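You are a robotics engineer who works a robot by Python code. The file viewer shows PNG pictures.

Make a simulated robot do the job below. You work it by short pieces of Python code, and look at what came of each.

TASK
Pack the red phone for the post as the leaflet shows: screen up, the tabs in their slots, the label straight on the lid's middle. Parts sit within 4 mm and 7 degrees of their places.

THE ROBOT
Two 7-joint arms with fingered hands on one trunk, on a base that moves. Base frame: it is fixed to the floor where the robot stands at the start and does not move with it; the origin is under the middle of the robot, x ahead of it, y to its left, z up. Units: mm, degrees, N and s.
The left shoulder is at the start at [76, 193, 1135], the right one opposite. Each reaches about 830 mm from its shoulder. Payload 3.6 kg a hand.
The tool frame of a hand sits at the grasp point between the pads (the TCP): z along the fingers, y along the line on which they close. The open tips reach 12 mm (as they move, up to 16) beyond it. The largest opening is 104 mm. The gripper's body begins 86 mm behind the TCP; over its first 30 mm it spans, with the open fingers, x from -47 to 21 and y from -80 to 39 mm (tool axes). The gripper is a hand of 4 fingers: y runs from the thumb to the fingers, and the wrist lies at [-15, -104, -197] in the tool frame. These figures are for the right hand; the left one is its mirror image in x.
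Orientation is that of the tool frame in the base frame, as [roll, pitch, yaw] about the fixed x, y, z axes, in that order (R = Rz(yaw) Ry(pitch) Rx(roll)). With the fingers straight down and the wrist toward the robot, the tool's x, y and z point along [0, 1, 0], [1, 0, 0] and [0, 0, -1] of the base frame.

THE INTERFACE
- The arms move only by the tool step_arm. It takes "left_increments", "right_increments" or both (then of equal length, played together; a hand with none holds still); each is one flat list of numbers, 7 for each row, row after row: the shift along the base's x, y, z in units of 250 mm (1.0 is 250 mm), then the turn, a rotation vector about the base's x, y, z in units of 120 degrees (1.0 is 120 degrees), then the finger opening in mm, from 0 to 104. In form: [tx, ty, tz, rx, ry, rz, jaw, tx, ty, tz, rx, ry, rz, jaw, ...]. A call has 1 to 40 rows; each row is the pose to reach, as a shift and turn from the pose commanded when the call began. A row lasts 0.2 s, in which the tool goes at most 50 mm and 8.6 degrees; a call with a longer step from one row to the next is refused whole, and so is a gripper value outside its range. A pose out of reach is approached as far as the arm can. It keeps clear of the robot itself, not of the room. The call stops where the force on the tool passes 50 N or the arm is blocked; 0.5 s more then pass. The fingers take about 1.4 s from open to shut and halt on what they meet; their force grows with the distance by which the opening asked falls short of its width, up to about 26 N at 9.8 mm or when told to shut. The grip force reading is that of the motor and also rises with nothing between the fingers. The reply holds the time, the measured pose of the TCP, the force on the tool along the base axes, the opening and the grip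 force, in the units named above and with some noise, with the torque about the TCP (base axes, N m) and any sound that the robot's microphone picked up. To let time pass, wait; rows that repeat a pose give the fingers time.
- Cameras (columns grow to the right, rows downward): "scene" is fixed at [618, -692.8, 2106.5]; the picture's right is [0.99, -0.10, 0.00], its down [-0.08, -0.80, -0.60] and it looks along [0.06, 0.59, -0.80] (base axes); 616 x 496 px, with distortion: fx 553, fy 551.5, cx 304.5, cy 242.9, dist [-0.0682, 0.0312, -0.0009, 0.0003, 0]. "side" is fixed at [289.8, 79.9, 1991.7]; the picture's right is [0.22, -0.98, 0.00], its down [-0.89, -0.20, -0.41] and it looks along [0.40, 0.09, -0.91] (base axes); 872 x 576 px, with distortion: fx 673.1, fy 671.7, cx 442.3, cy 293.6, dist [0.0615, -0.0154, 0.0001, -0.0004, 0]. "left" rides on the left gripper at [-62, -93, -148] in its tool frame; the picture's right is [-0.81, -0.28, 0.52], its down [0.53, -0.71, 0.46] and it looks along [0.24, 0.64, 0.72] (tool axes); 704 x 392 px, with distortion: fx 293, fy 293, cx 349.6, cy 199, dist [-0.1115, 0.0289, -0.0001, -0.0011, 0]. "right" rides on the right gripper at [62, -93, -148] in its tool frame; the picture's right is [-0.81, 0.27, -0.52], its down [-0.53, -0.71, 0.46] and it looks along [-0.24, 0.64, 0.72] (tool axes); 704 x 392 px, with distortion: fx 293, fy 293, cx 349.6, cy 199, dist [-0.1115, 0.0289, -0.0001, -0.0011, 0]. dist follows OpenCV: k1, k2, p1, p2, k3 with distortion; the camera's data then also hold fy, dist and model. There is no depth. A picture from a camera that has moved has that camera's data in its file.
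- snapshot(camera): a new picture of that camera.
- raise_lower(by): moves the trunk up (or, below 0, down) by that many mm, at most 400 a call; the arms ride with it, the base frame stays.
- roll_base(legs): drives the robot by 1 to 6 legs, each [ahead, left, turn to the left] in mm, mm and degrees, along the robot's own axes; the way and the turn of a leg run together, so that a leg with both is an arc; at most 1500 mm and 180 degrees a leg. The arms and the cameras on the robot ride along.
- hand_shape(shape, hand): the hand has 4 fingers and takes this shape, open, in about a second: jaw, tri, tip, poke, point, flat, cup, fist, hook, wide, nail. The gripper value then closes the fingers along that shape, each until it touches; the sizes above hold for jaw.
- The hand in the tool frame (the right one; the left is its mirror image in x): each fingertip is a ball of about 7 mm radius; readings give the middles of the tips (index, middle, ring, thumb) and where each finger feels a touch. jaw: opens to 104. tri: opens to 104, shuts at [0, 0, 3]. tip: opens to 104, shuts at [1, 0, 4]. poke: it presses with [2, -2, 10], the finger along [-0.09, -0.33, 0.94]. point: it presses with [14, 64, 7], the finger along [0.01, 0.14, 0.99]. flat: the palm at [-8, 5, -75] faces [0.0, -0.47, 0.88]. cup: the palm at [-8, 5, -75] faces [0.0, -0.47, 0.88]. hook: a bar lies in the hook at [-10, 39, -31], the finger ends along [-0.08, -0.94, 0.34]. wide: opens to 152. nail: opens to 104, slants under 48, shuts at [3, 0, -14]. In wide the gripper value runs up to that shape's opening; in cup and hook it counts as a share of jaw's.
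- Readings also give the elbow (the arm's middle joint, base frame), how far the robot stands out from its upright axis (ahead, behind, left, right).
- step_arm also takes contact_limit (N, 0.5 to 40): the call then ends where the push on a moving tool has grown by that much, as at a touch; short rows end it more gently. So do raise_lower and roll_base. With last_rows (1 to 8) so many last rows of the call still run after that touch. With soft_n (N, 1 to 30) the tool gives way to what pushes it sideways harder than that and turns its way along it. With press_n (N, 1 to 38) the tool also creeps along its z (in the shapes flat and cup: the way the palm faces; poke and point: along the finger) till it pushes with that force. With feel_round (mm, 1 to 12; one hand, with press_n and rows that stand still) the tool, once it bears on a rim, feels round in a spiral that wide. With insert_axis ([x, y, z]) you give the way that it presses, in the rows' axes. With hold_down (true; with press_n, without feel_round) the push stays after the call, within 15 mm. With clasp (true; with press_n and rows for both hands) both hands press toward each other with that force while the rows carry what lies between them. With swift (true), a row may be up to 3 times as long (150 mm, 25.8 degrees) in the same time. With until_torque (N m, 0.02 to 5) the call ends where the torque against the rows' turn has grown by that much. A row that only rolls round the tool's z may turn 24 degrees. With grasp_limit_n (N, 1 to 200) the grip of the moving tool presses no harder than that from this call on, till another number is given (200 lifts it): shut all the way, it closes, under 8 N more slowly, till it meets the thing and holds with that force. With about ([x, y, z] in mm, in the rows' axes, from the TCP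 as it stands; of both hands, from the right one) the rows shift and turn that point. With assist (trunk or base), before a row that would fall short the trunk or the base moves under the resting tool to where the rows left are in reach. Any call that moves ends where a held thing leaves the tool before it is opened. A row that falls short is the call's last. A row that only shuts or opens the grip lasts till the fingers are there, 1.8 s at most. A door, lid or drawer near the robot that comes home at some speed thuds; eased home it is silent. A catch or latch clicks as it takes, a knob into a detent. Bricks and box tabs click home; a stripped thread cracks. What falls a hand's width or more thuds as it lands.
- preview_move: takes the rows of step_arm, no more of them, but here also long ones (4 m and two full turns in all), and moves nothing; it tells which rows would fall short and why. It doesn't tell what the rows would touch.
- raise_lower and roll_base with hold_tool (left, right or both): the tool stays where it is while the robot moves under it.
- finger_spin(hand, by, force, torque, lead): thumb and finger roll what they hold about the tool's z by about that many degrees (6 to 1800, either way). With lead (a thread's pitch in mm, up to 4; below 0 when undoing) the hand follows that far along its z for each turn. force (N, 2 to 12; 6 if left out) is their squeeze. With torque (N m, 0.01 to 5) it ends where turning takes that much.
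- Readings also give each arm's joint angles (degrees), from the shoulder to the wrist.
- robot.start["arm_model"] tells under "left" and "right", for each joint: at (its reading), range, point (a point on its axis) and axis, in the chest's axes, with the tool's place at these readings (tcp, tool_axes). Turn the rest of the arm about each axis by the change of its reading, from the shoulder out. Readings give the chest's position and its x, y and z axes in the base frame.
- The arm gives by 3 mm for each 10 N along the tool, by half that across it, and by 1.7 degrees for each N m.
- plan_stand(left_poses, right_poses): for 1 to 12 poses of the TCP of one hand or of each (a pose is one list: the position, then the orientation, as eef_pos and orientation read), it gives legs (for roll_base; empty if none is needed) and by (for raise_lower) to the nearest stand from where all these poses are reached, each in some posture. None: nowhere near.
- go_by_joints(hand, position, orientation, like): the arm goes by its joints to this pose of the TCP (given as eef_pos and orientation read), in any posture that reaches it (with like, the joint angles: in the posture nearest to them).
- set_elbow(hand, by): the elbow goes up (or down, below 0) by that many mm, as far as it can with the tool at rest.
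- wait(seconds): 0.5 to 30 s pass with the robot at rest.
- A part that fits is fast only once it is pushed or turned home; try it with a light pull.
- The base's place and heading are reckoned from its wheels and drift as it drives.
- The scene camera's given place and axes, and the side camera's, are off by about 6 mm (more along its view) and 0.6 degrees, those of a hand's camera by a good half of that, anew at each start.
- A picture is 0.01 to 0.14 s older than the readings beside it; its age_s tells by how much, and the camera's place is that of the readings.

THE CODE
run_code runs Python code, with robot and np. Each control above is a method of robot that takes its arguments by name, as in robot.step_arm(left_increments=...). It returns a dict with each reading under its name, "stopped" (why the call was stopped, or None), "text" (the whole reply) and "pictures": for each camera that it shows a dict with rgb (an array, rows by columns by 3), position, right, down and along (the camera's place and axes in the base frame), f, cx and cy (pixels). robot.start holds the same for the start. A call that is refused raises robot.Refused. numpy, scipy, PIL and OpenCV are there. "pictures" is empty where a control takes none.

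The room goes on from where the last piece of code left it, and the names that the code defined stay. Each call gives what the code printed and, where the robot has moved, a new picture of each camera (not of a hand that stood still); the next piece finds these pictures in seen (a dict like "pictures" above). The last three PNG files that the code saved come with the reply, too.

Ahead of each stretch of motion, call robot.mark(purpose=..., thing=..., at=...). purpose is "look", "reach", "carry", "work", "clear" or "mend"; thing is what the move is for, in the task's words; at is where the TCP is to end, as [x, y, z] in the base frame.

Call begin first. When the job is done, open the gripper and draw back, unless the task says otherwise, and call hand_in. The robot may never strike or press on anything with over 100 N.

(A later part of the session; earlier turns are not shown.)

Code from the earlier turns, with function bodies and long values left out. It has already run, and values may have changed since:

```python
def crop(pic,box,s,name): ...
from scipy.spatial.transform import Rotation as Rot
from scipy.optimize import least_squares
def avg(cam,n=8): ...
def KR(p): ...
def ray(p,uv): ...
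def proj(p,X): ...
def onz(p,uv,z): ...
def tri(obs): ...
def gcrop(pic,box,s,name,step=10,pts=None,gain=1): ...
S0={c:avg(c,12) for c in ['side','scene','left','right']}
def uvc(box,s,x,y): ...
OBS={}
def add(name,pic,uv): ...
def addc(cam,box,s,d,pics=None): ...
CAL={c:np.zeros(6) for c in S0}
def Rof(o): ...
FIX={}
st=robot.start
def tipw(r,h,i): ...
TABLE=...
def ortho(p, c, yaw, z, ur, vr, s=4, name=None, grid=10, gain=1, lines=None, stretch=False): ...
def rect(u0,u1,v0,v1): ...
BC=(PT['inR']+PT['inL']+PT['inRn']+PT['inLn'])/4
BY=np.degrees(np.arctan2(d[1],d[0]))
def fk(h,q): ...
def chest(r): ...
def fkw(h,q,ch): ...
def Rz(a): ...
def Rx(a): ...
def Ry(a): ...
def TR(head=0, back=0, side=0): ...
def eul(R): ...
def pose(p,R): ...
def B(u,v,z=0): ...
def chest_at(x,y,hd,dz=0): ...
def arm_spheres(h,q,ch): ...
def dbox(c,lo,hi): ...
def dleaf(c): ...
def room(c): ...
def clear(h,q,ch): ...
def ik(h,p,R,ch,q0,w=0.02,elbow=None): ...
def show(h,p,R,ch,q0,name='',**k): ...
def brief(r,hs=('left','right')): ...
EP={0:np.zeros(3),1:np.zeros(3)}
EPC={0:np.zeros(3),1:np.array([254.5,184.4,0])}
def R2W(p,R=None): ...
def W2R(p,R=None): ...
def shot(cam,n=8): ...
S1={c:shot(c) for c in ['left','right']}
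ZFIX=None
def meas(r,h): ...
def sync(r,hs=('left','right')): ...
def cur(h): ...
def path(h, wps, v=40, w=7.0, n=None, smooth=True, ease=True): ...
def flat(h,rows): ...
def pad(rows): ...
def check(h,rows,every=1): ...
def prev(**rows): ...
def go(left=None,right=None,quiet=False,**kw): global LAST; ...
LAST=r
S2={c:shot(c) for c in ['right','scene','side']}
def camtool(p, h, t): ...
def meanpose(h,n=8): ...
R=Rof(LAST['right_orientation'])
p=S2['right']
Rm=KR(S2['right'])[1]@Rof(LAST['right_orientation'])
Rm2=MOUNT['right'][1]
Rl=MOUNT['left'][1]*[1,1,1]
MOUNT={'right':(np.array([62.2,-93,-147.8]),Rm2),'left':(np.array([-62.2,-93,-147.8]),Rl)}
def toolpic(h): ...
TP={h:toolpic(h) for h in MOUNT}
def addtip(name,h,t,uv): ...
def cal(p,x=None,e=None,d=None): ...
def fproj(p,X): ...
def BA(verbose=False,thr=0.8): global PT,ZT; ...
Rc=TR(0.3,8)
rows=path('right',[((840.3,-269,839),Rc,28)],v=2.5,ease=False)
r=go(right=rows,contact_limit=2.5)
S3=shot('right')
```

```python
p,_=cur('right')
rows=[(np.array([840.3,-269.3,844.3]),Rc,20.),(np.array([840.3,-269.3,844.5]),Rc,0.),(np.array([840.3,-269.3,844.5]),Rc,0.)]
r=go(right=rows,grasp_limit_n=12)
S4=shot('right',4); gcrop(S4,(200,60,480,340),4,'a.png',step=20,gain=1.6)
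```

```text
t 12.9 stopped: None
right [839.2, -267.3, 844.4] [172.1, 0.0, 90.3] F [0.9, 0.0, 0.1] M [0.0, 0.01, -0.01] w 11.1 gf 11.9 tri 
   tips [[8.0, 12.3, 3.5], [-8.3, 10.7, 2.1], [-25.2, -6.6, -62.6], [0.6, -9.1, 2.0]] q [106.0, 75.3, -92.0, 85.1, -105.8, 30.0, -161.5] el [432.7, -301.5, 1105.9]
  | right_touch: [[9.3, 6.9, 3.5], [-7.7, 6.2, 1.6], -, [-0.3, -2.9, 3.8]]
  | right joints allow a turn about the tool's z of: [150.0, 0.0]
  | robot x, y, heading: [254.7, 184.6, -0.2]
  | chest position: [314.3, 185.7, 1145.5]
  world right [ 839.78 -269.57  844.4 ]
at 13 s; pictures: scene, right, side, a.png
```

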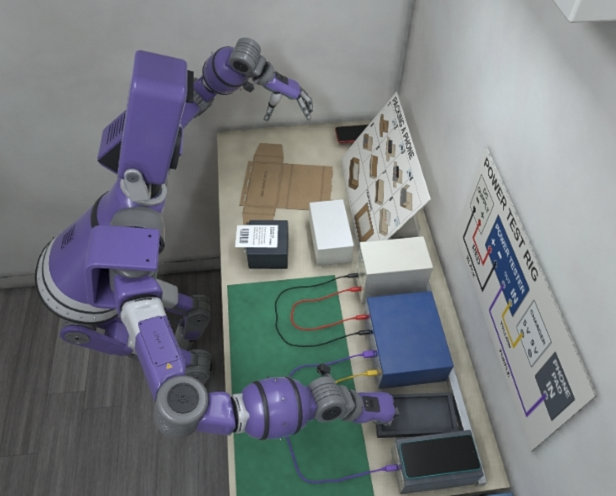

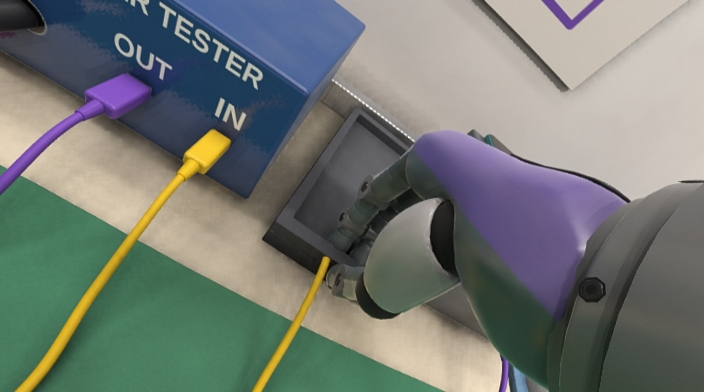

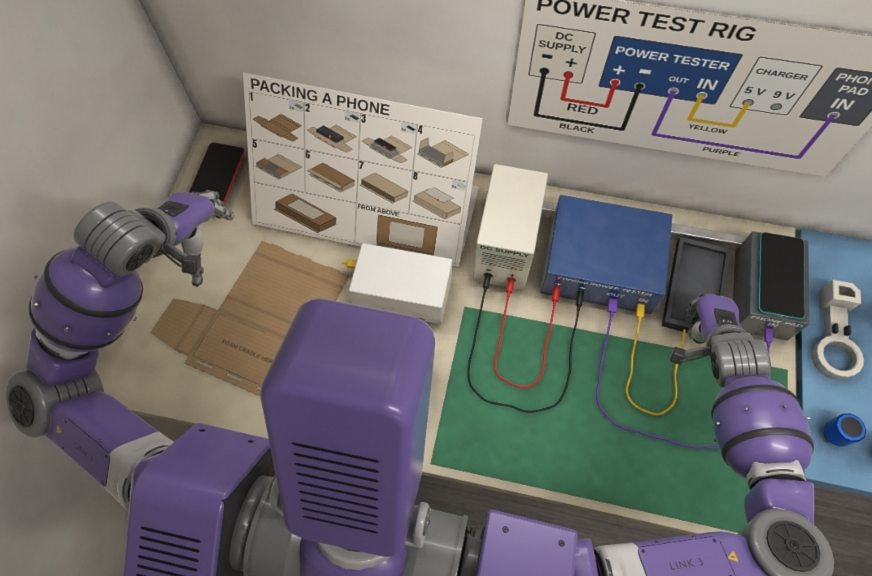

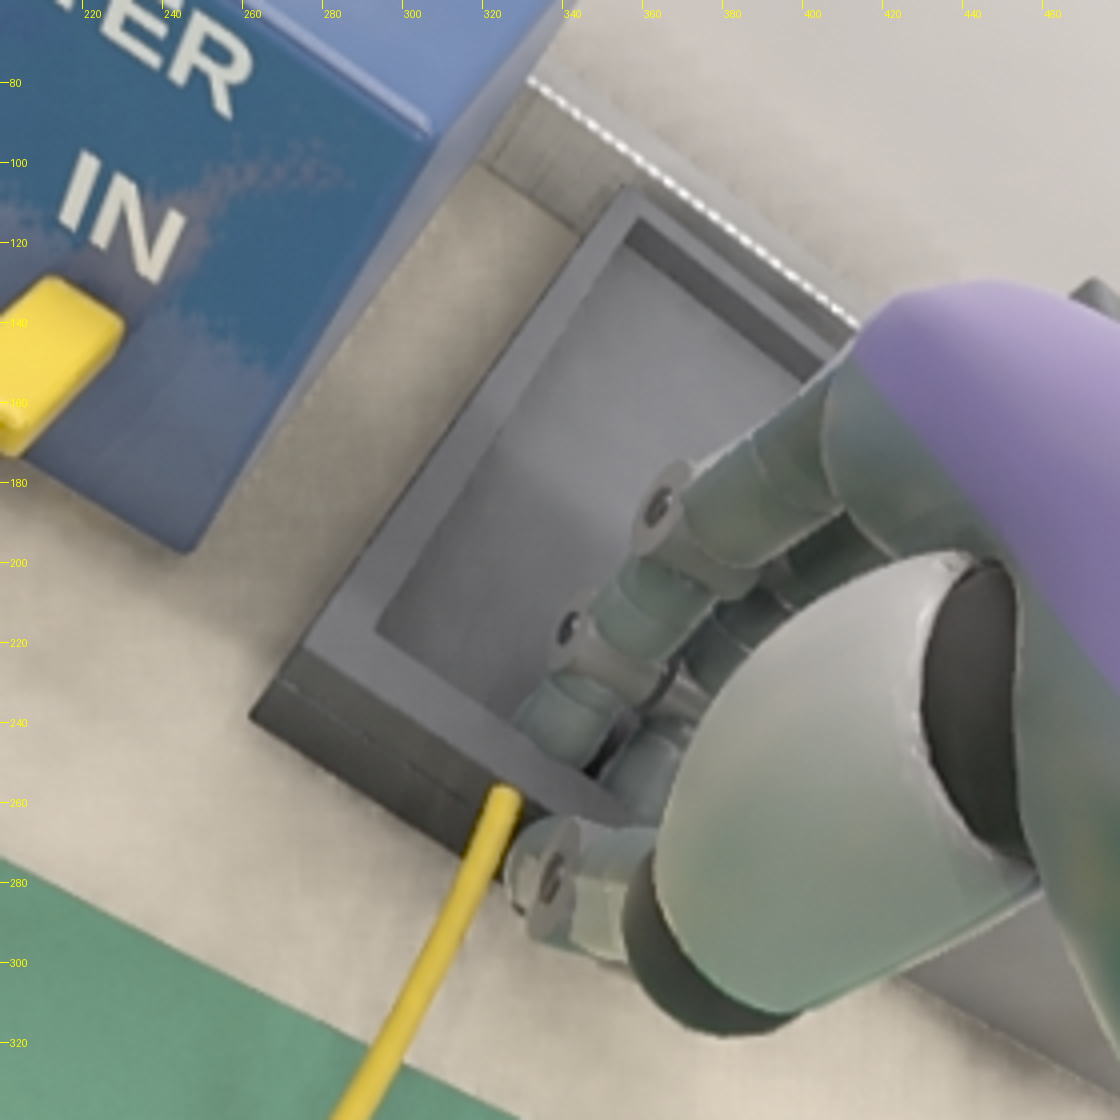

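```python
robot.mark(purpose='carry',thing='foam cradle',at=[605,423,847])
rows=path('right',[((840,-268,880),TR(2.5,8),0)],v=8)
r=go(right=rows)
S5=shot('right',4); gcrop(S5,(200,60,480,340),4,'a.png',step=20,gain=1.6)
gcrop(shot('scene',4),(320,320,480,460),7,'b.png',step=20,gain=1.2)
```

```text
t 14.4 stopped: None
right [839.4, -267.1, 880.1] [171.8, 0.1, 92.3] F [0.1, 0.3, 0.0] M [0.01, 0.02, -0.01] w 11.1 gf 11.9 tri 
   tips [[8.0, 12.3, 3.5], [-8.0, 10.5, 2.9], [-24.9, -4.9, -65.8], [0.6, -9.1, 2.0]] q [108.8, 76.9, -89.4, 86.7, -101.3, 34.6, -167.2] el [428.1, -305.2, 1115.2]
  | right_touch: [[8.9, 7.1, 3.6], [-8.2, 5.5, 2.3], -, [-0.4, -2.7, 1.6]]
  | right joints allow a turn about the tool's z of: [150.0, 0.0]
  | robot x, y, heading: [254.7, 184.6, -0.2]
  | chest position: [314.3, 185.8, 1145.5]
  world right [ 839.98 -269.37  880.1 ]
at 14 s; pictures: scene, right, side, a.png, b.png
```

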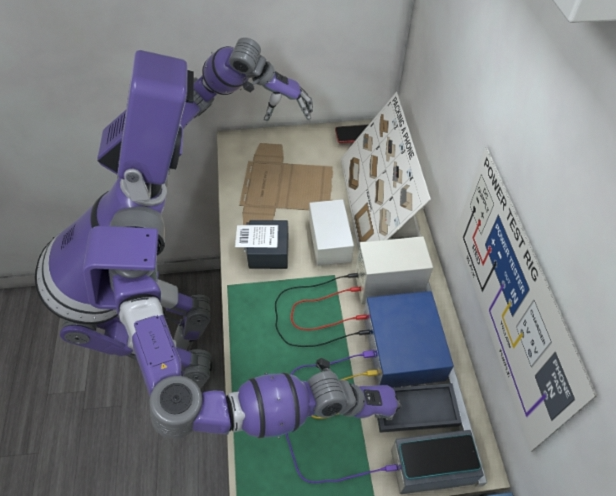

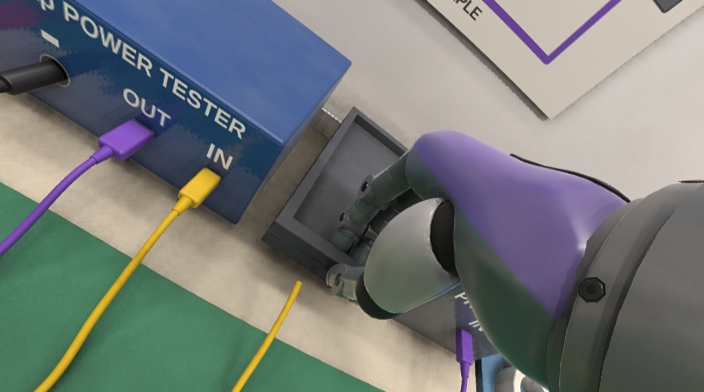

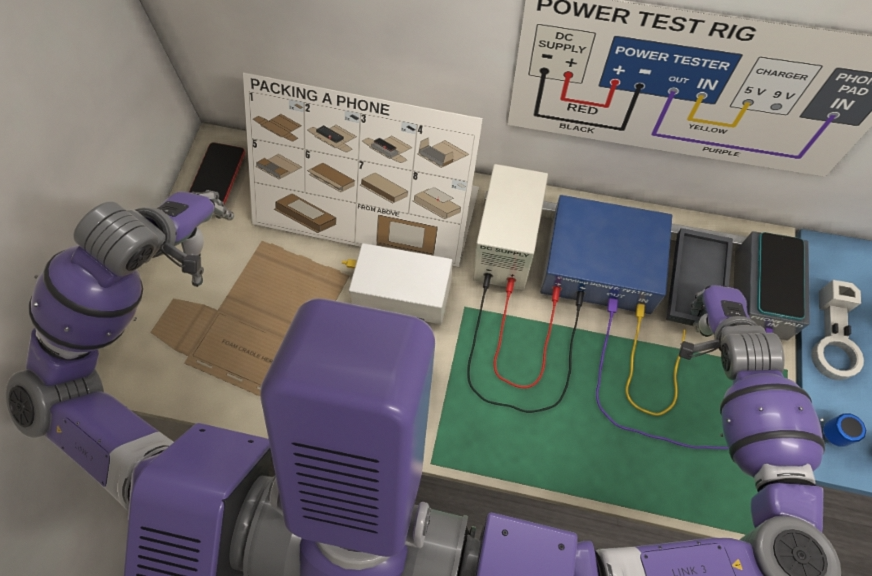

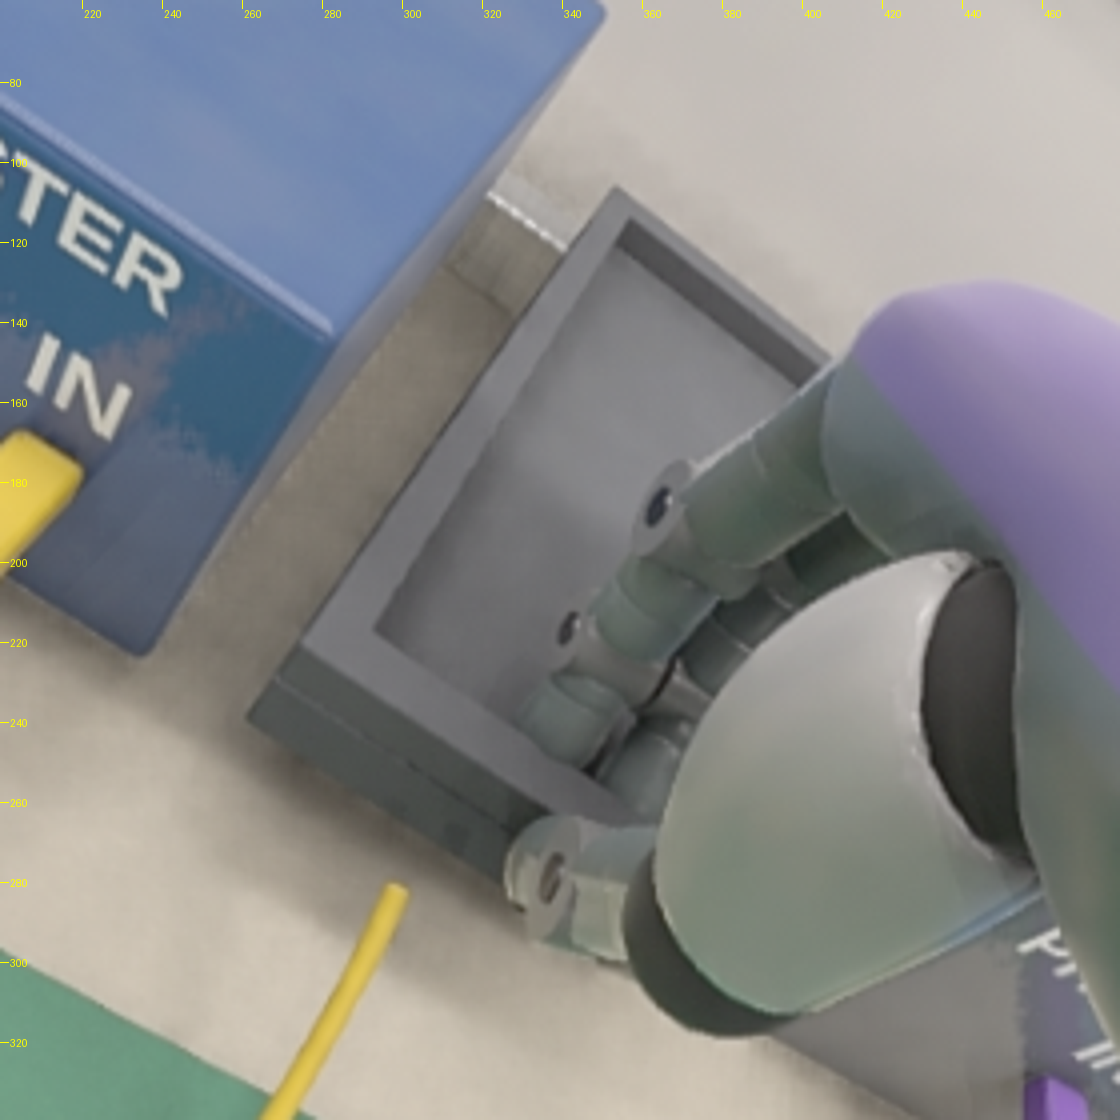

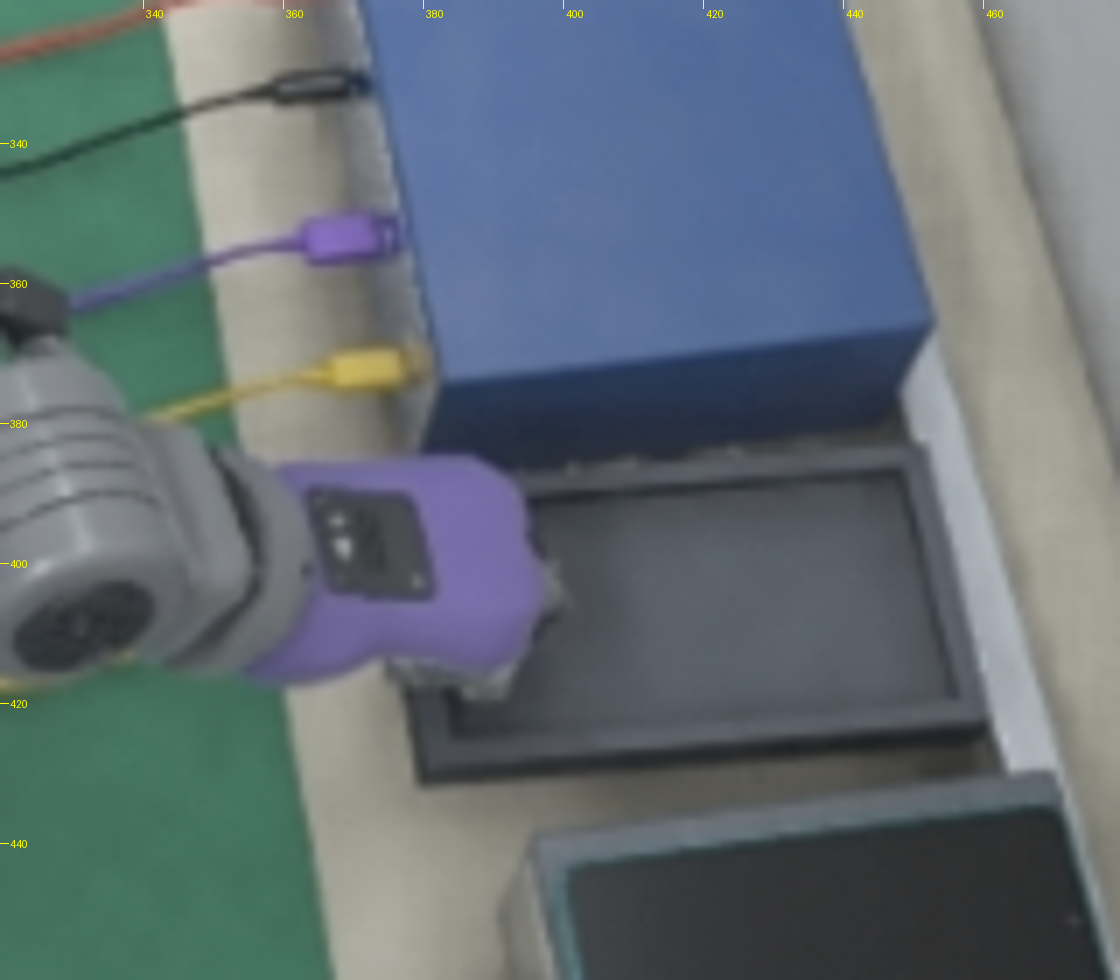

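```python
def boxframe():
    global BC,BY
    BC=(PT['inR']+PT['inL']+PT['inRn']+PT['inLn'])/4
    d=(PT['box_fl']-PT['box_nl'])+(PT['box_fr']-PT['box_nr']); BY=np.degrees(np.arctan2(d[1],d[0])); print(BC,BY)
boxframe()
rows=path('right',[((832,-266,945),TR(3,8),0),((760,-200,975),TR(20,8)),((660,60,980),TR(60,8)),((612,330,965),TR(82,8)),(B(0,-88,75),TR(BY+94,8))],v=38,w=6)
prev(right=rows)
```

```text
[622.26 510.29 822.46] -10.97001697869867
right rows 24 min clearance (63, 'h3', 'pad') max ik err 19.6 end q [ 126.    1. -105.  106. -116.   34. -142.] elbow [ 642.   16. 1158.]
right hand would fall short: row 4, 5, 6, 7, 8, 9, 10, 11, 12, 13 (row 4: joint 7 at its end (1 is at the shoulder); short by 24.0 mm and 5.0 degrees; another posture of the arm reaches the last pose; with assist the robot looks for a place from which the rows are in reach)
right fingertips at the last pose, as now bent (base frame): [[598.0, 439.0, 896.0], [614.0, 436.0, 895.0], [628.0, 409.0, 961.0], [603.0, 417.0, 894.0]]
at 14 s; pictures: scene, side
```

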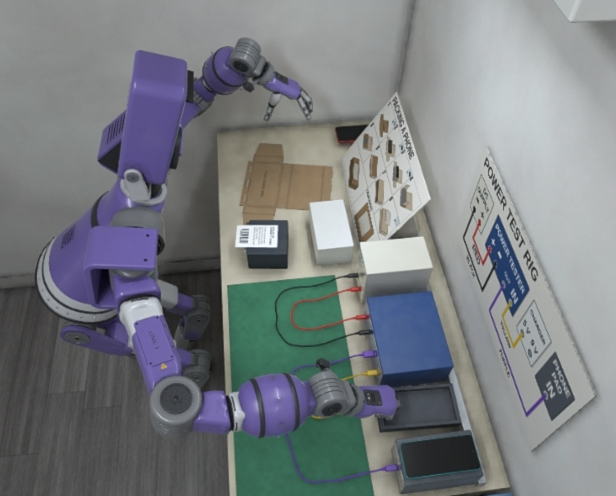

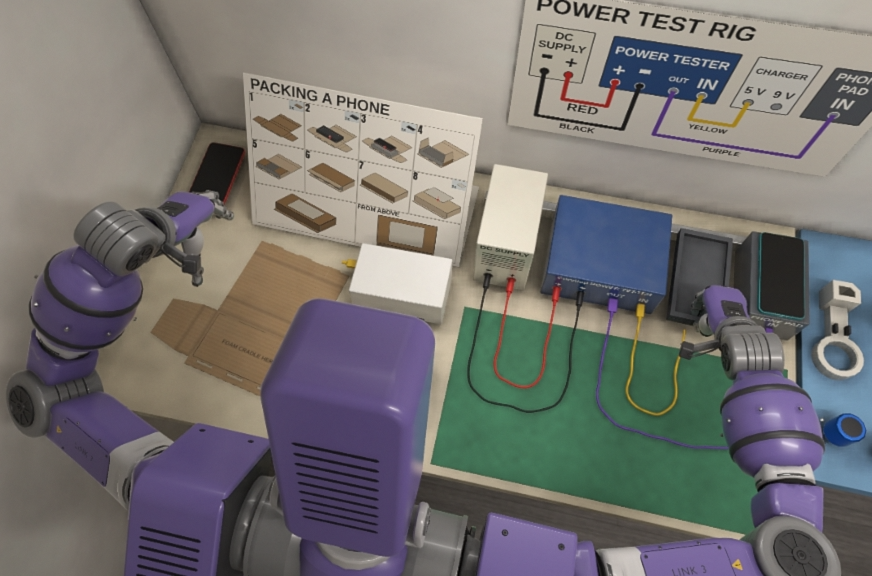

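```python
wps=[((822,-266,925),TR(1,8),0),((780,-255,955),TR(-1,8)),((680,-140,962),TR(4,8)),((635,60,962),TR(30,8)),((615,250,962),TR(68,8)),((608,370,950),TR(83,8)),(B(0,-88,75),TR(BY+94,8))]
rows=path('right',wps,v=38,w=6.5)
q=np.array(LAST['right_joint angles']); ch=chest(LAST)
for p,R,j in rows:
    q,e=ik('right',p,R,ch,q); print(p.round(0),q.round(0),round(e,1))
prev(right=rows)
```

```text
[ 831. -267.  901.] [ 111.   79.  -88.   90. -101.   38. -166.] 0.0
[ 814. -263.  926.] [ 113.   83.  -87.   95. -104.   42. -163.] 0.0
[ 789. -253.  946.] [ 115.   87.  -85.  103. -107.   46. -157.] 0.0
[ 763. -234.  955.] [ 115.   91.  -85.  112. -109.   48. -153.] 0.0
[ 739. -207.  958.] [ 115.   94.  -85.  120. -112.   50. -148.] 0.0
[ 715. -180.  960.] [ 116.   97.  -84.  127. -114.   52. -143.] 0.0
[ 693. -151.  961.] [ 116.   98.  -84.  135. -117.   54. -138.] 0.0
[ 677. -119.  962.] [ 116.   98.  -84.  140. -118.   55. -135.] 0.0
[668. -85. 962.] [ 118.   95.  -85.  143. -118.   56. -135.] 3.0
[660. -49. 962.] [ 126.   90.  -92.  143. -114.   57. -136.] 13.6
[651. -13. 962.] [ 136.   84. -103.  143. -112.   56. -136.] 22.3
[643.  22. 962.] [ 147.   77. -114.  143. -111.   54. -133.] 28.7
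[637.  57. 962.] [ 155.   68. -123.  143. -112.   49. -127.] 31.8
[632.  89. 962.] [ 159.   59. -128.  143. -114.   43. -123.] 29.1
[629. 121. 962.] [ 159.   52. -128.  143. -118.   38. -119.] 23.1
[625. 152. 962.] [ 157.   46. -126.  143. -122.   36. -115.] 14.9
[622. 183. 962.] [ 154.   41. -123.  143. -127.   36. -112.] 4.5
[619. 215. 962.] [ 152.   36. -120.  141. -127.   34. -113.] 0.0
[616. 247. 961.] [ 152.   29. -120.  136. -125.   29. -116.] 0.0
[613. 282. 959.] [ 151.   22. -119.  131. -123.   26. -118.] 0.0
[611. 318. 955.] [ 151.   15. -118.  125. -120.   22. -121.] 0.0
[609. 353. 949.] [ 152.    7. -120.  119. -115.   16. -125.] 0.0
[607. 384. 933.] [ 149.    1. -119.  113. -115.   15. -126.] 0.0
[606. 408. 913.] [ 144.   -3. -118.  109. -118.   17. -124.] 0.0
[606. 424. 897.] [ 141.   -5. -118.  106. -120.   18. -124.] 0.0
right rows 25 min clearance (64, 'h3', 'pad') max ik err 31.8 end q [ 141.   -5. -118.  106. -120.   18. -124.] elbow [ 624.   47. 1230.]
right hand would fall short: row 10, 11, 12, 13, 14, 15, 16, 17, 18, 19, 20, 21, 22, 23, 24 (row 10: joint 4 at its end (1 is at the shoulder); short by 37.0 mm and 5.0 degrees; another posture of the arm reaches the last pose; with assist the robot looks for a place from which the rows are in reach)
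right fingertips at the last pose, as now bent (base frame): [[598.0, 439.0, 896.0], [614.0, 436.0, 895.0], [628.0, 409.0, 961.0], [603.0, 417.0, 894.0]]
at 14 s; pictures: scene, side
```

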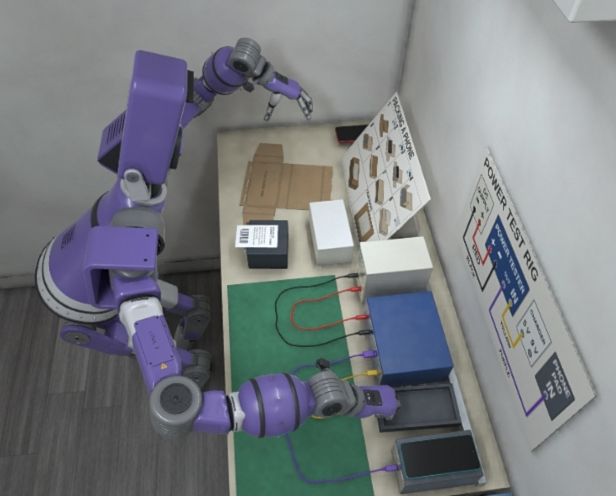

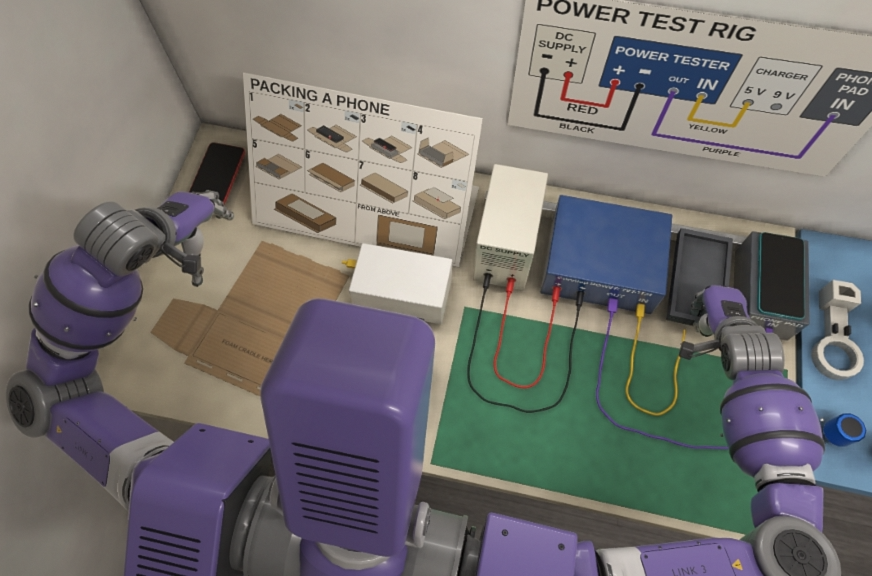

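```python
def cr_clear(rows):
    out=[]
    for p,R,j in rows:
        h=np.degrees(np.arctan2(R[1,1],R[0,1]))-4
        pts=[p+Rz(h)@np.array([a,b,-24.]) for a in np.linspace(-5,181,8) for b in np.linspace(-47,47,4)]
        out.append(min((round(d),k) for c in pts for k,d in room(c).items()))
    return out
wps=[((825,-266,925),TR(1,8),0),((785,-245,965),TR(0,8)),((725,-130,1000),TR(13,8)),((690,20,1015),TR(42,8)),((650,200,995),TR(70,8)),((615,365,960),TR(83,8)),(B(0,-88,75),TR(BY+94,8))]
rows=path('right',wps,v=38,w=6.5)
q=np.array(LAST['right_joint angles']); ch=chest(LAST)
for (p,R,j),c in zip(rows,cr_clear(rows)):
    q,e=ik('right',p,R,ch,q); print(p.round(0),q.round(0),round(e,1),c)
prev(right=rows)
```

```text
[ 832. -266.  901.] [ 111.   79.  -88.   90. -101.   38. -166.] 0.0 (20, 'tester')
[ 817. -261.  928.] [ 113.   82.  -87.   95. -104.   43. -162.] 0.0 (17, 'tester')
[ 796. -247.  953.] [ 115.   86.  -85.  102. -106.   47. -158.] 0.0 (14, 'tester')
[ 776. -224.  969.] [ 117.   88.  -84.  109. -106.   50. -156.] 0.0 (29, 'tester')
[ 758. -194.  981.] [ 118.   90.  -82.  116. -105.   52. -155.] 0.0 (41, 'tester')
[ 742. -162.  990.] [ 119.   91.  -81.  121. -105.   54. -154.] 0.0 (50, 'tester')
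[ 727. -130.  998.] [ 120.   90.  -80.  126. -104.   56. -152.] 0.0 (58, 'tester')
[ 717.  -97. 1003.] [ 121.   89.  -80.  129. -101.   56. -154.] 0.0 (46, 'dc')
[ 710.  -64. 1007.] [ 121.   86.  -79.  131.  -99.   56. -156.] 0.0 (8, 'dc')
[ 702.  -31. 1010.] [ 122.   83.  -79.  133.  -97.   56. -158.] 0.0 (11, 'dc')
[ 694.    2. 1012.] [ 122.   79.  -79.  134.  -95.   56. -160.] 0.0 (13, 'dc')
[ 686.   36. 1012.] [ 122.   74.  -79.  135.  -95.   56. -160.] 0.0 (13, 'dc')
[ 678.   72. 1009.] [ 122.   69.  -79.  135.  -95.   55. -160.] 0.0 (34, 'dc')
[ 670.  108. 1005.] [ 122.   63.  -80.  135.  -96.   55. -159.] 0.0 (75, 'dc')
[ 662.  144. 1001.] [ 121.   56.  -80.  134.  -97.   54. -159.] 0.0 (72, 'white')
[654. 180. 997.] [ 121.   49.  -81.  132.  -98.   54. -160.] 0.0 (68, 'white')
[647. 216. 991.] [ 120.   42.  -82.  130. -100.   53. -159.] 0.0 (62, 'white')
[639. 252. 984.] [ 120.   35.  -83.  128. -103.   53. -157.] 0.0 (58, 'white')
[631. 287. 976.] [ 119.   28.  -84.  125. -105.   53. -156.] 0.0 (54, 'printer')
[624. 323. 969.] [ 119.   22.  -85.  121. -107.   52. -156.] 0.0 (47, 'printer')
[617. 357. 957.] [ 117.   15.  -87.  116. -108.   51. -157.] 0.0 (47, 'printer')
[612. 385. 937.] [ 115.   10.  -89.  112. -112.   50. -155.] 0.0 (61, 'printer')
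[608. 408. 914.] [ 113.    6.  -91.  109. -116.   49. -154.] 0.0 (67, 'table')
[606. 424. 897.] [ 111.    3.  -92.  106. -118.   48. -153.] 0.0 (50, 'table')
right rows 24 min clearance (64, 'h3', 'pad') max ik err 0.0 end q [ 111.    3.  -92.  106. -118.   48. -153.] elbow [ 639.    5. 1083.]
every row is in reach
right fingertips at the last pose, as now bent (base frame): [[598.0, 439.0, 896.0], [614.0, 436.0, 895.0], [628.0, 409.0, 961.0], [603.0, 417.0, 894.0]]
at 14 s; pictures: scene, side
```

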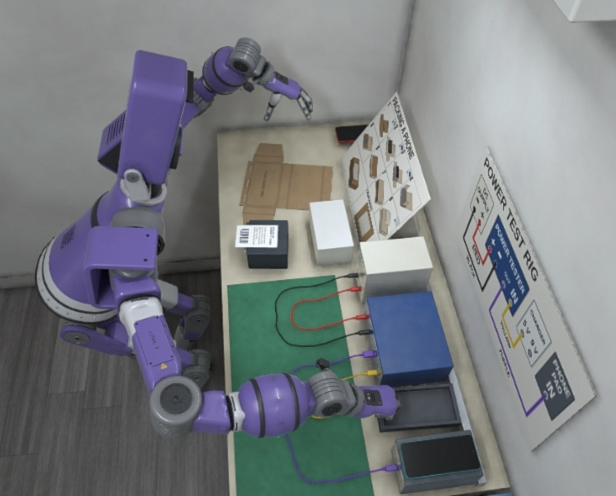

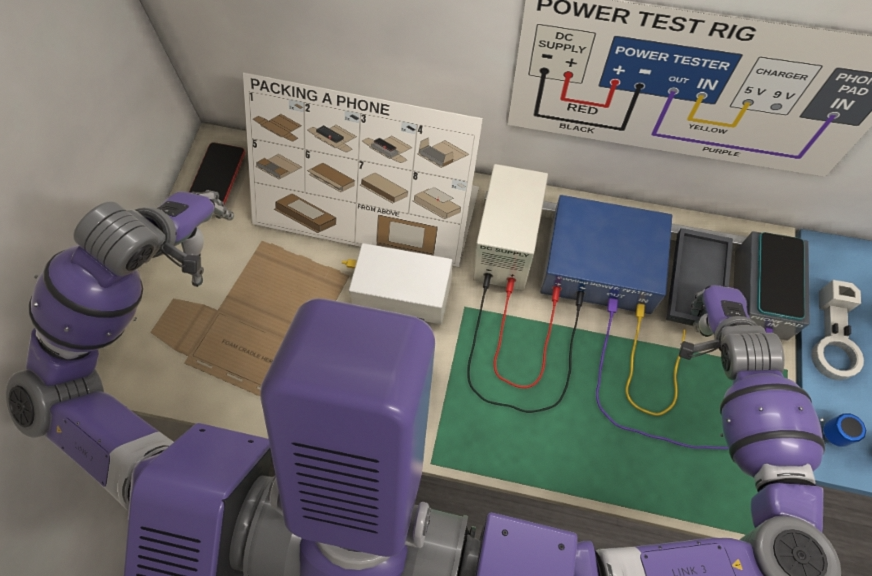

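```python
wps=[((830,-268,935),TR(1,8),0),((788,-252,980),TR(0,8)),((722,-130,1025),TR(12,8)),((686,20,1038),TR(40,8)),((650,200,1008),TR(69,8)),((615,365,960),TR(83,8)),(B(0,-88,55),TR(BY+94,8))]
rows=path('right',wps,v=32,w=6)
print(cr_clear(rows)); 
t=robot.preview_move(right_increments=flat('right',rows))['text']; print(t)
if t.startswith('every'):
    r=go(right=rows)
    S6={c:shot(c) for c in ['right','left','side','scene']}
    gcrop(S6['right'],(160,40,500,392),3.6,'a.png',step=20,gain=1.4)
    gcrop(S6['left'],(340,200,704,392),3.6,'b.png',step=20,gain=1.4)
    gcrop(S6['side'],(140,230,360,420),6,'c.png',gain=1.3)
```

```text
[(22, 'tester'), (21, 'tester'), (21, 'tester'), (32, 'tester'), (46, 'tester'), (57, 'tester'), (66, 'tester'), (76, 'tester'), (84, 'tester'), (57, 'dc'), (32, 'dc'), (34, 'dc'), (36, 'dc'), (36, 'dc'), (33, 'dc'), (54, 'dc'), (86, 'dc'), (88, 'white'), (82, 'white'), (76, 'white'), (69, 'white'), (66, 'printer'), (58, 'printer'), (49, 'printer'), (47, 'printer'), (55, 'printer'), (69, 'table'), (46, 'table'), (30, 'table')]
every row is in reach
right fingertips at the last pose, as now bent (base frame): [[598.0, 439.0, 876.0], [614.0, 436.0, 875.0], [628.0, 409.0, 941.0], [603.0, 417.0, 874.0]]
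t 20.6 stopped: None
right [604.5, 427.5, 877.9] [171.9, -0.1, 173.0] F [0.4, -0.1, 0.2] M [-0.01, -0.02, -0.02] w 10.1 gf 11.6 tri 
   tips [[8.0, 12.3, 3.5], [-9.3, 10.9, 2.8], [-24.9, -4.9, -65.8], [0.6, -9.1, 2.0]] q [109.4, 2.3, -94.0, 104.5, -120.8, 46.6, -152.9] el [637.6, 3.6, 1071.1]
  | right_touch: [[9.5, 7.8, 3.3], [-8.5, 6.1, 3.3], -, [-0.2, -3.2, 3.0]]
  | right joints allow a turn about the tool's z of: [100.0, -10.0]
  | robot x, y, heading: [254.7, 184.6, -0.2]
  | chest position: [314.0, 186.7, 1144.2]
  world right [604.91 425.17 877.9 ]
at 21 s; pictures: scene, right, side, a.png, b.png, c.png
```

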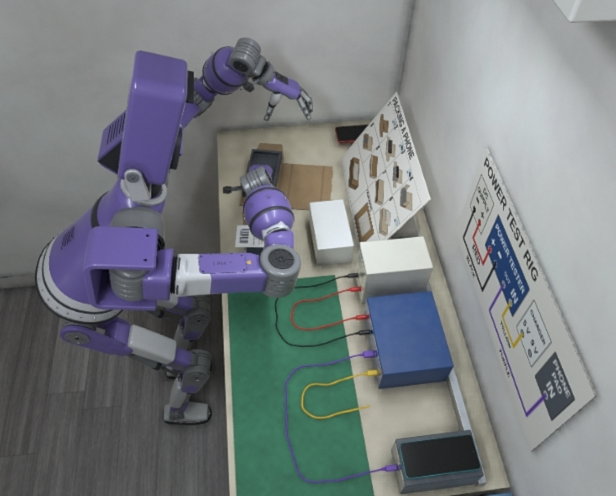

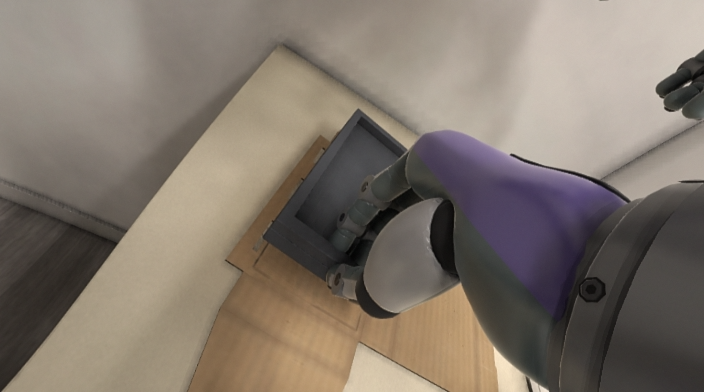

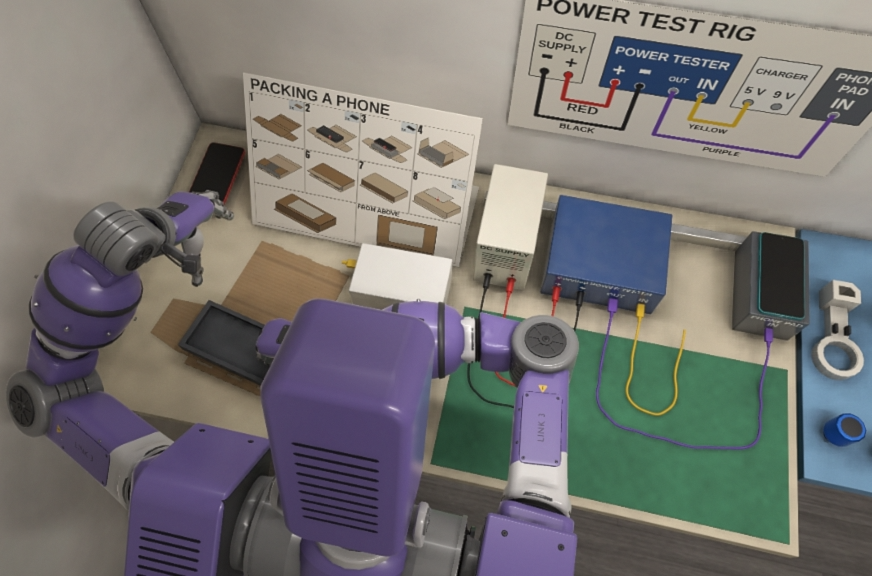

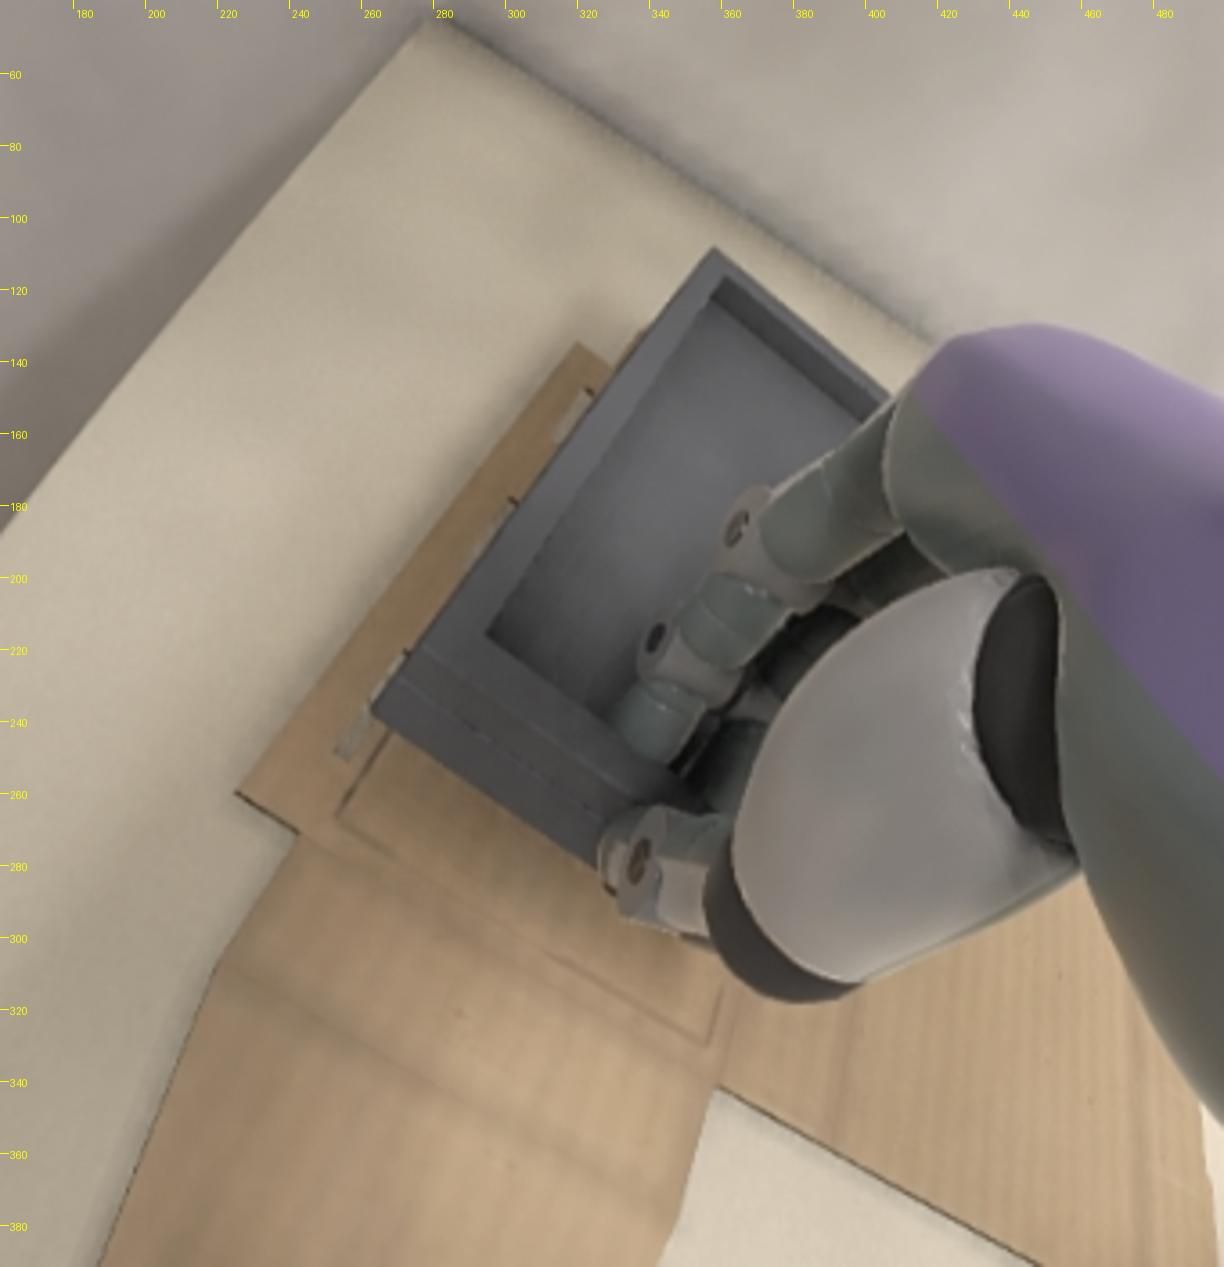

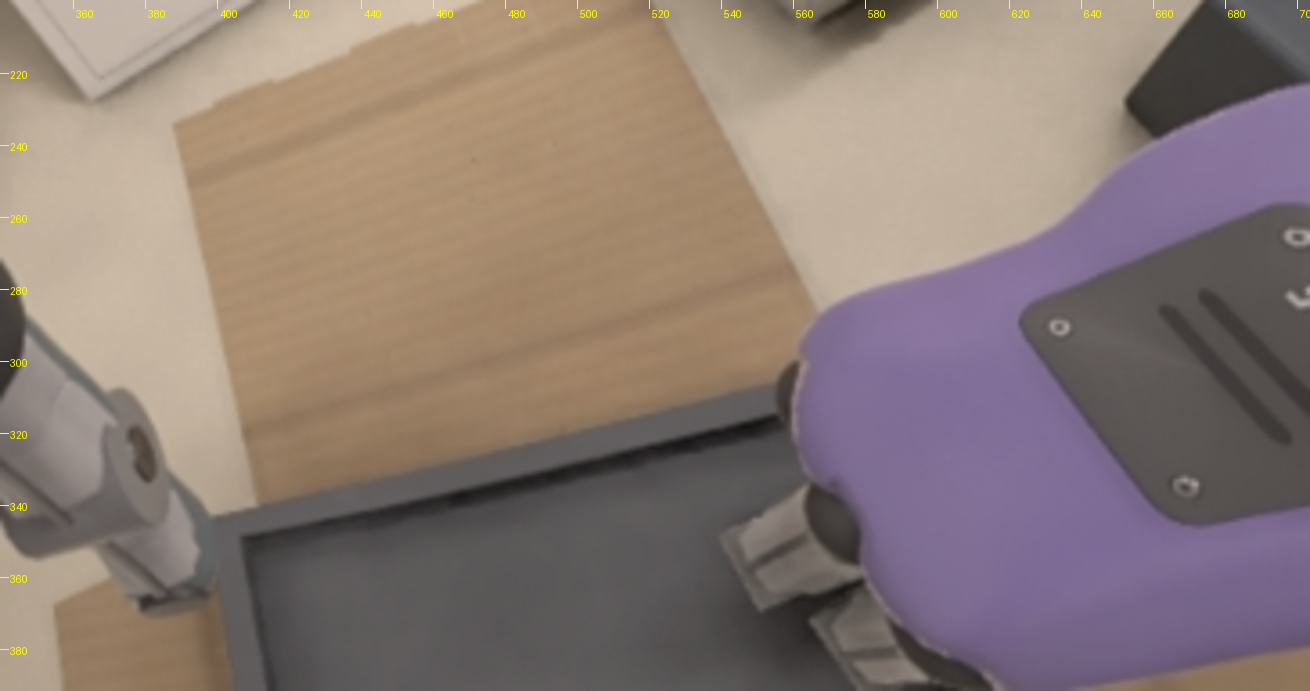

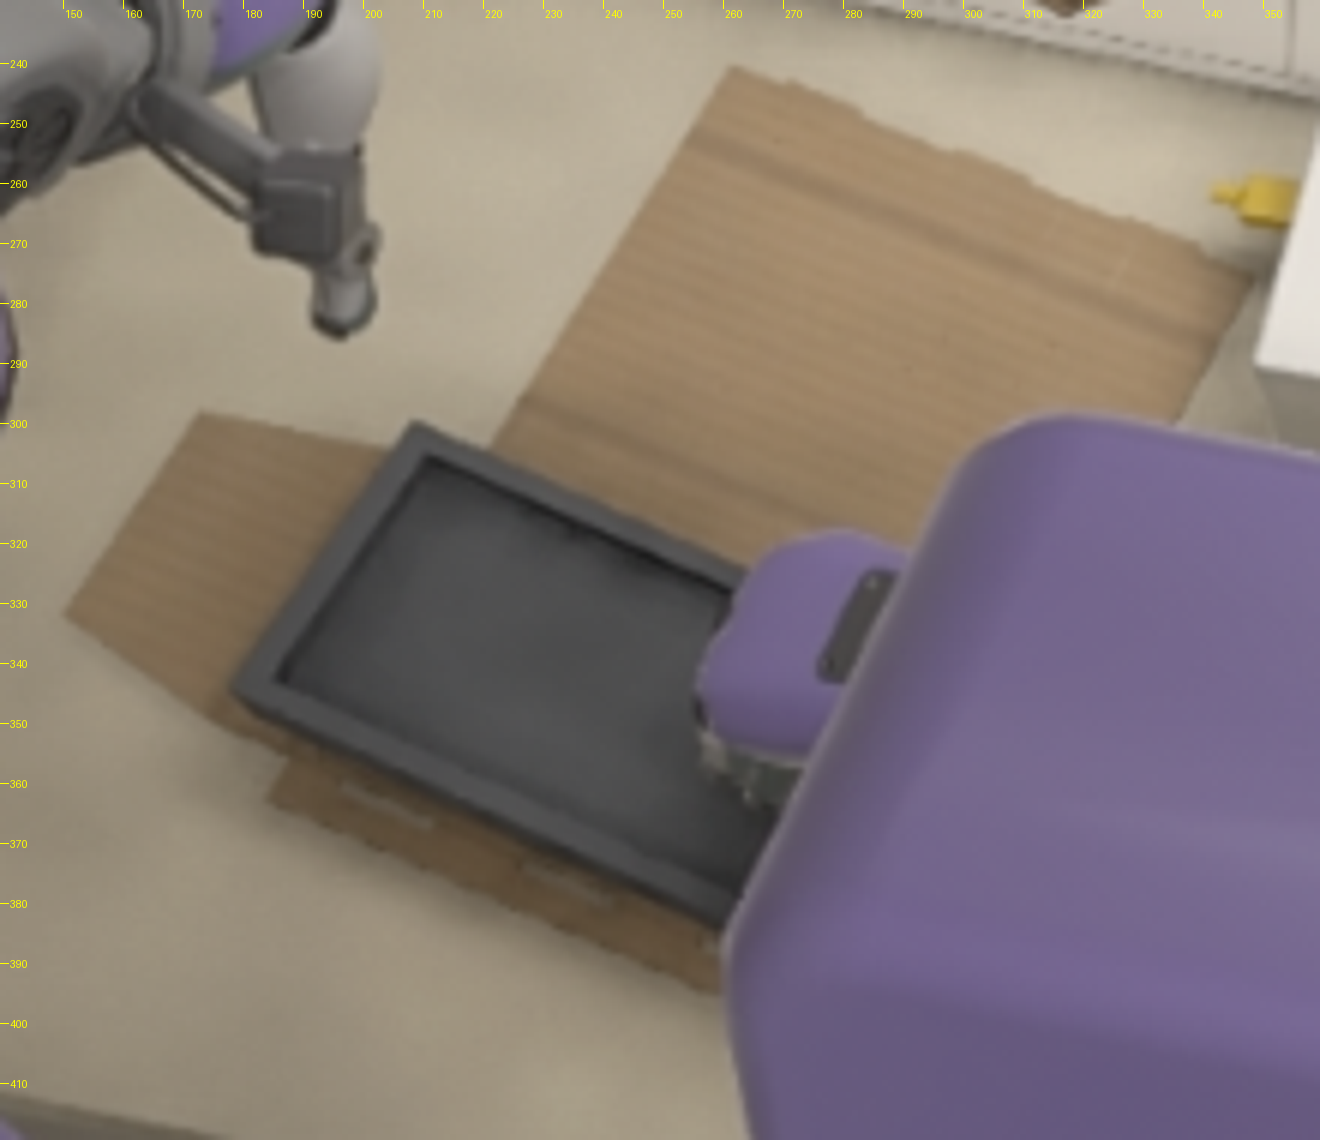

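```python
addc('right',(160,40,500,392),3.6,{'box_nr':(234,792),'inRn':(300,831),'inR':(717,1085),'box_nl':(578,341),'tab_nl':(424,16)},S6)
add('tab_nl',S0['side'],(77.7,399.3))
BA(); boxframe()
def fitbody(obs,x0,extra=None):
    # obs: (pic, body point, uv); x = position, rotvec (deg)
    def res(x):
        R=Rot.from_euler('xyz',x[3:6],degrees=True).as_matrix()
        r=[(fproj(cal(p),R@np.array(b,float)+x[:3])-uv)/p.get('sig',.4) for p,b,uv in obs]
        if extra: r.append(extra(x))
        return np.concatenate(r)
    s=least_squares(res,x0); print('fit',s.x,'res',(s.fun*.4).round(1)); return s.x
def toB(p): return Rz(-BY)@(np.array(p)-B(0,0,0))
br=(160,40,500,392); bsd=(140,230,360,420)
obs=[(S6['right'],(-47.5,93,0),uvc(br,3.6,714,246)),(S6['right'],(-40,83,0),uvc(br,3.6,724,275)),(S6['right'],(-40,83,-8),uvc(br,3.6,711,298)),
(S6['right'],(-47.5,-93,0),uvc(br,3.6,419,645)),(S6['right'],(-47.5,-93,-21),uvc(br,3.6,371,709)),(S6['right'],(-40,-83,0),uvc(br,3.6,486,634)),
(S6['left'],(40,83,0),uvc((340,200,704,392),3.6,241,536)),
(S6['side'],(47.5,93,0),uvc(bsd,6,415,421)),(S6['side'],(-47.5,93,0),uvc(bsd,6,229,689)),(S6['side'],(40,83,0),uvc(bsd,6,428,455)),(S6['side'],(-40,-83*-1,0),uvc(bsd,6,277,683))]
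x=fitbody(obs,np.r_[B(0,0,55),0,0,BY]); print(toB(x[:3]),x[5]-BY); XC=x
_=ortho(S6['right'],BC,BY,ZT,(-90,120),(-150,130),4.5,'a.png',grid=10,gain=1.3,lines=[rect(-47.5,47.5,-93,93)])
```

```text
{'side': array([-0.26,  3.65,  1.76, -0.63, -0.17,  0.13]), 'scene': array([ 0.5 , -2.44,  1.04, -0.01, -0.27, -0.02]), 'left': array([ 0.63,  2.93,  7.18,  0.28, -0.28, -0.12]), 'right': array([ 2.28, -5.08,  3.59, -0.12,  0.08, -0.1 ])} {0: array([0., 0., 0.]), 1: array([ 0.27, -2.35,  0.02])} ZT 822.3043186816934
[[ 0.49  0.3   0.11  0.05 -0.04  0.02]
 [ 0.48 -0.87 -0.51 -0.06 -0.04 -0.06]
 [-0.5  -0.16  0.07 -0.03  0.02 -0.03]
 [ 0.21  0.49  0.56  0.06  0.01  0.06]
 [-0.32 -0.04  0.25  0.01  0.   -0.02]
 [-0.02  0.03 -0.17 -0.01  0.03  0.02]]
white_nl [747.6 347.4 902.5] [('si', 0.1, 0.2), ('sc', -0.1, -0.1), ('le', -1.3, 0.2), ('ri', 0.0, -0.1), ('le', -0.1, -0.1), ('ri', 0.4, 0.7)]
white_fl [845.6 349.7 903.5] [('si', 0.4, -0.1), ('sc', 0.1, -0.2), ('le', -0.5, 1.1), ('ri', -0.1, 0.1), ('le', 0.2, -0.2), ('ri', 0.1, 0.0)]
[622.75 510.11 822.39] -10.9593368144876
fit [620.83 513.03 877.85  -0.93   0.66 -12.48] res [-0.5  0.3  0.   0.  -0.8 -0.9  0.3  0.1 -0.1 -0.  -0.3 -0.  -0.2 -0.4  0.2 -0.2  0.3 -0.1  0.5 -0.4 -0.3 -0.6]
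[-2.45  2.5  55.54] -1.518663883188994
at 21 s; pictures: a.png
```

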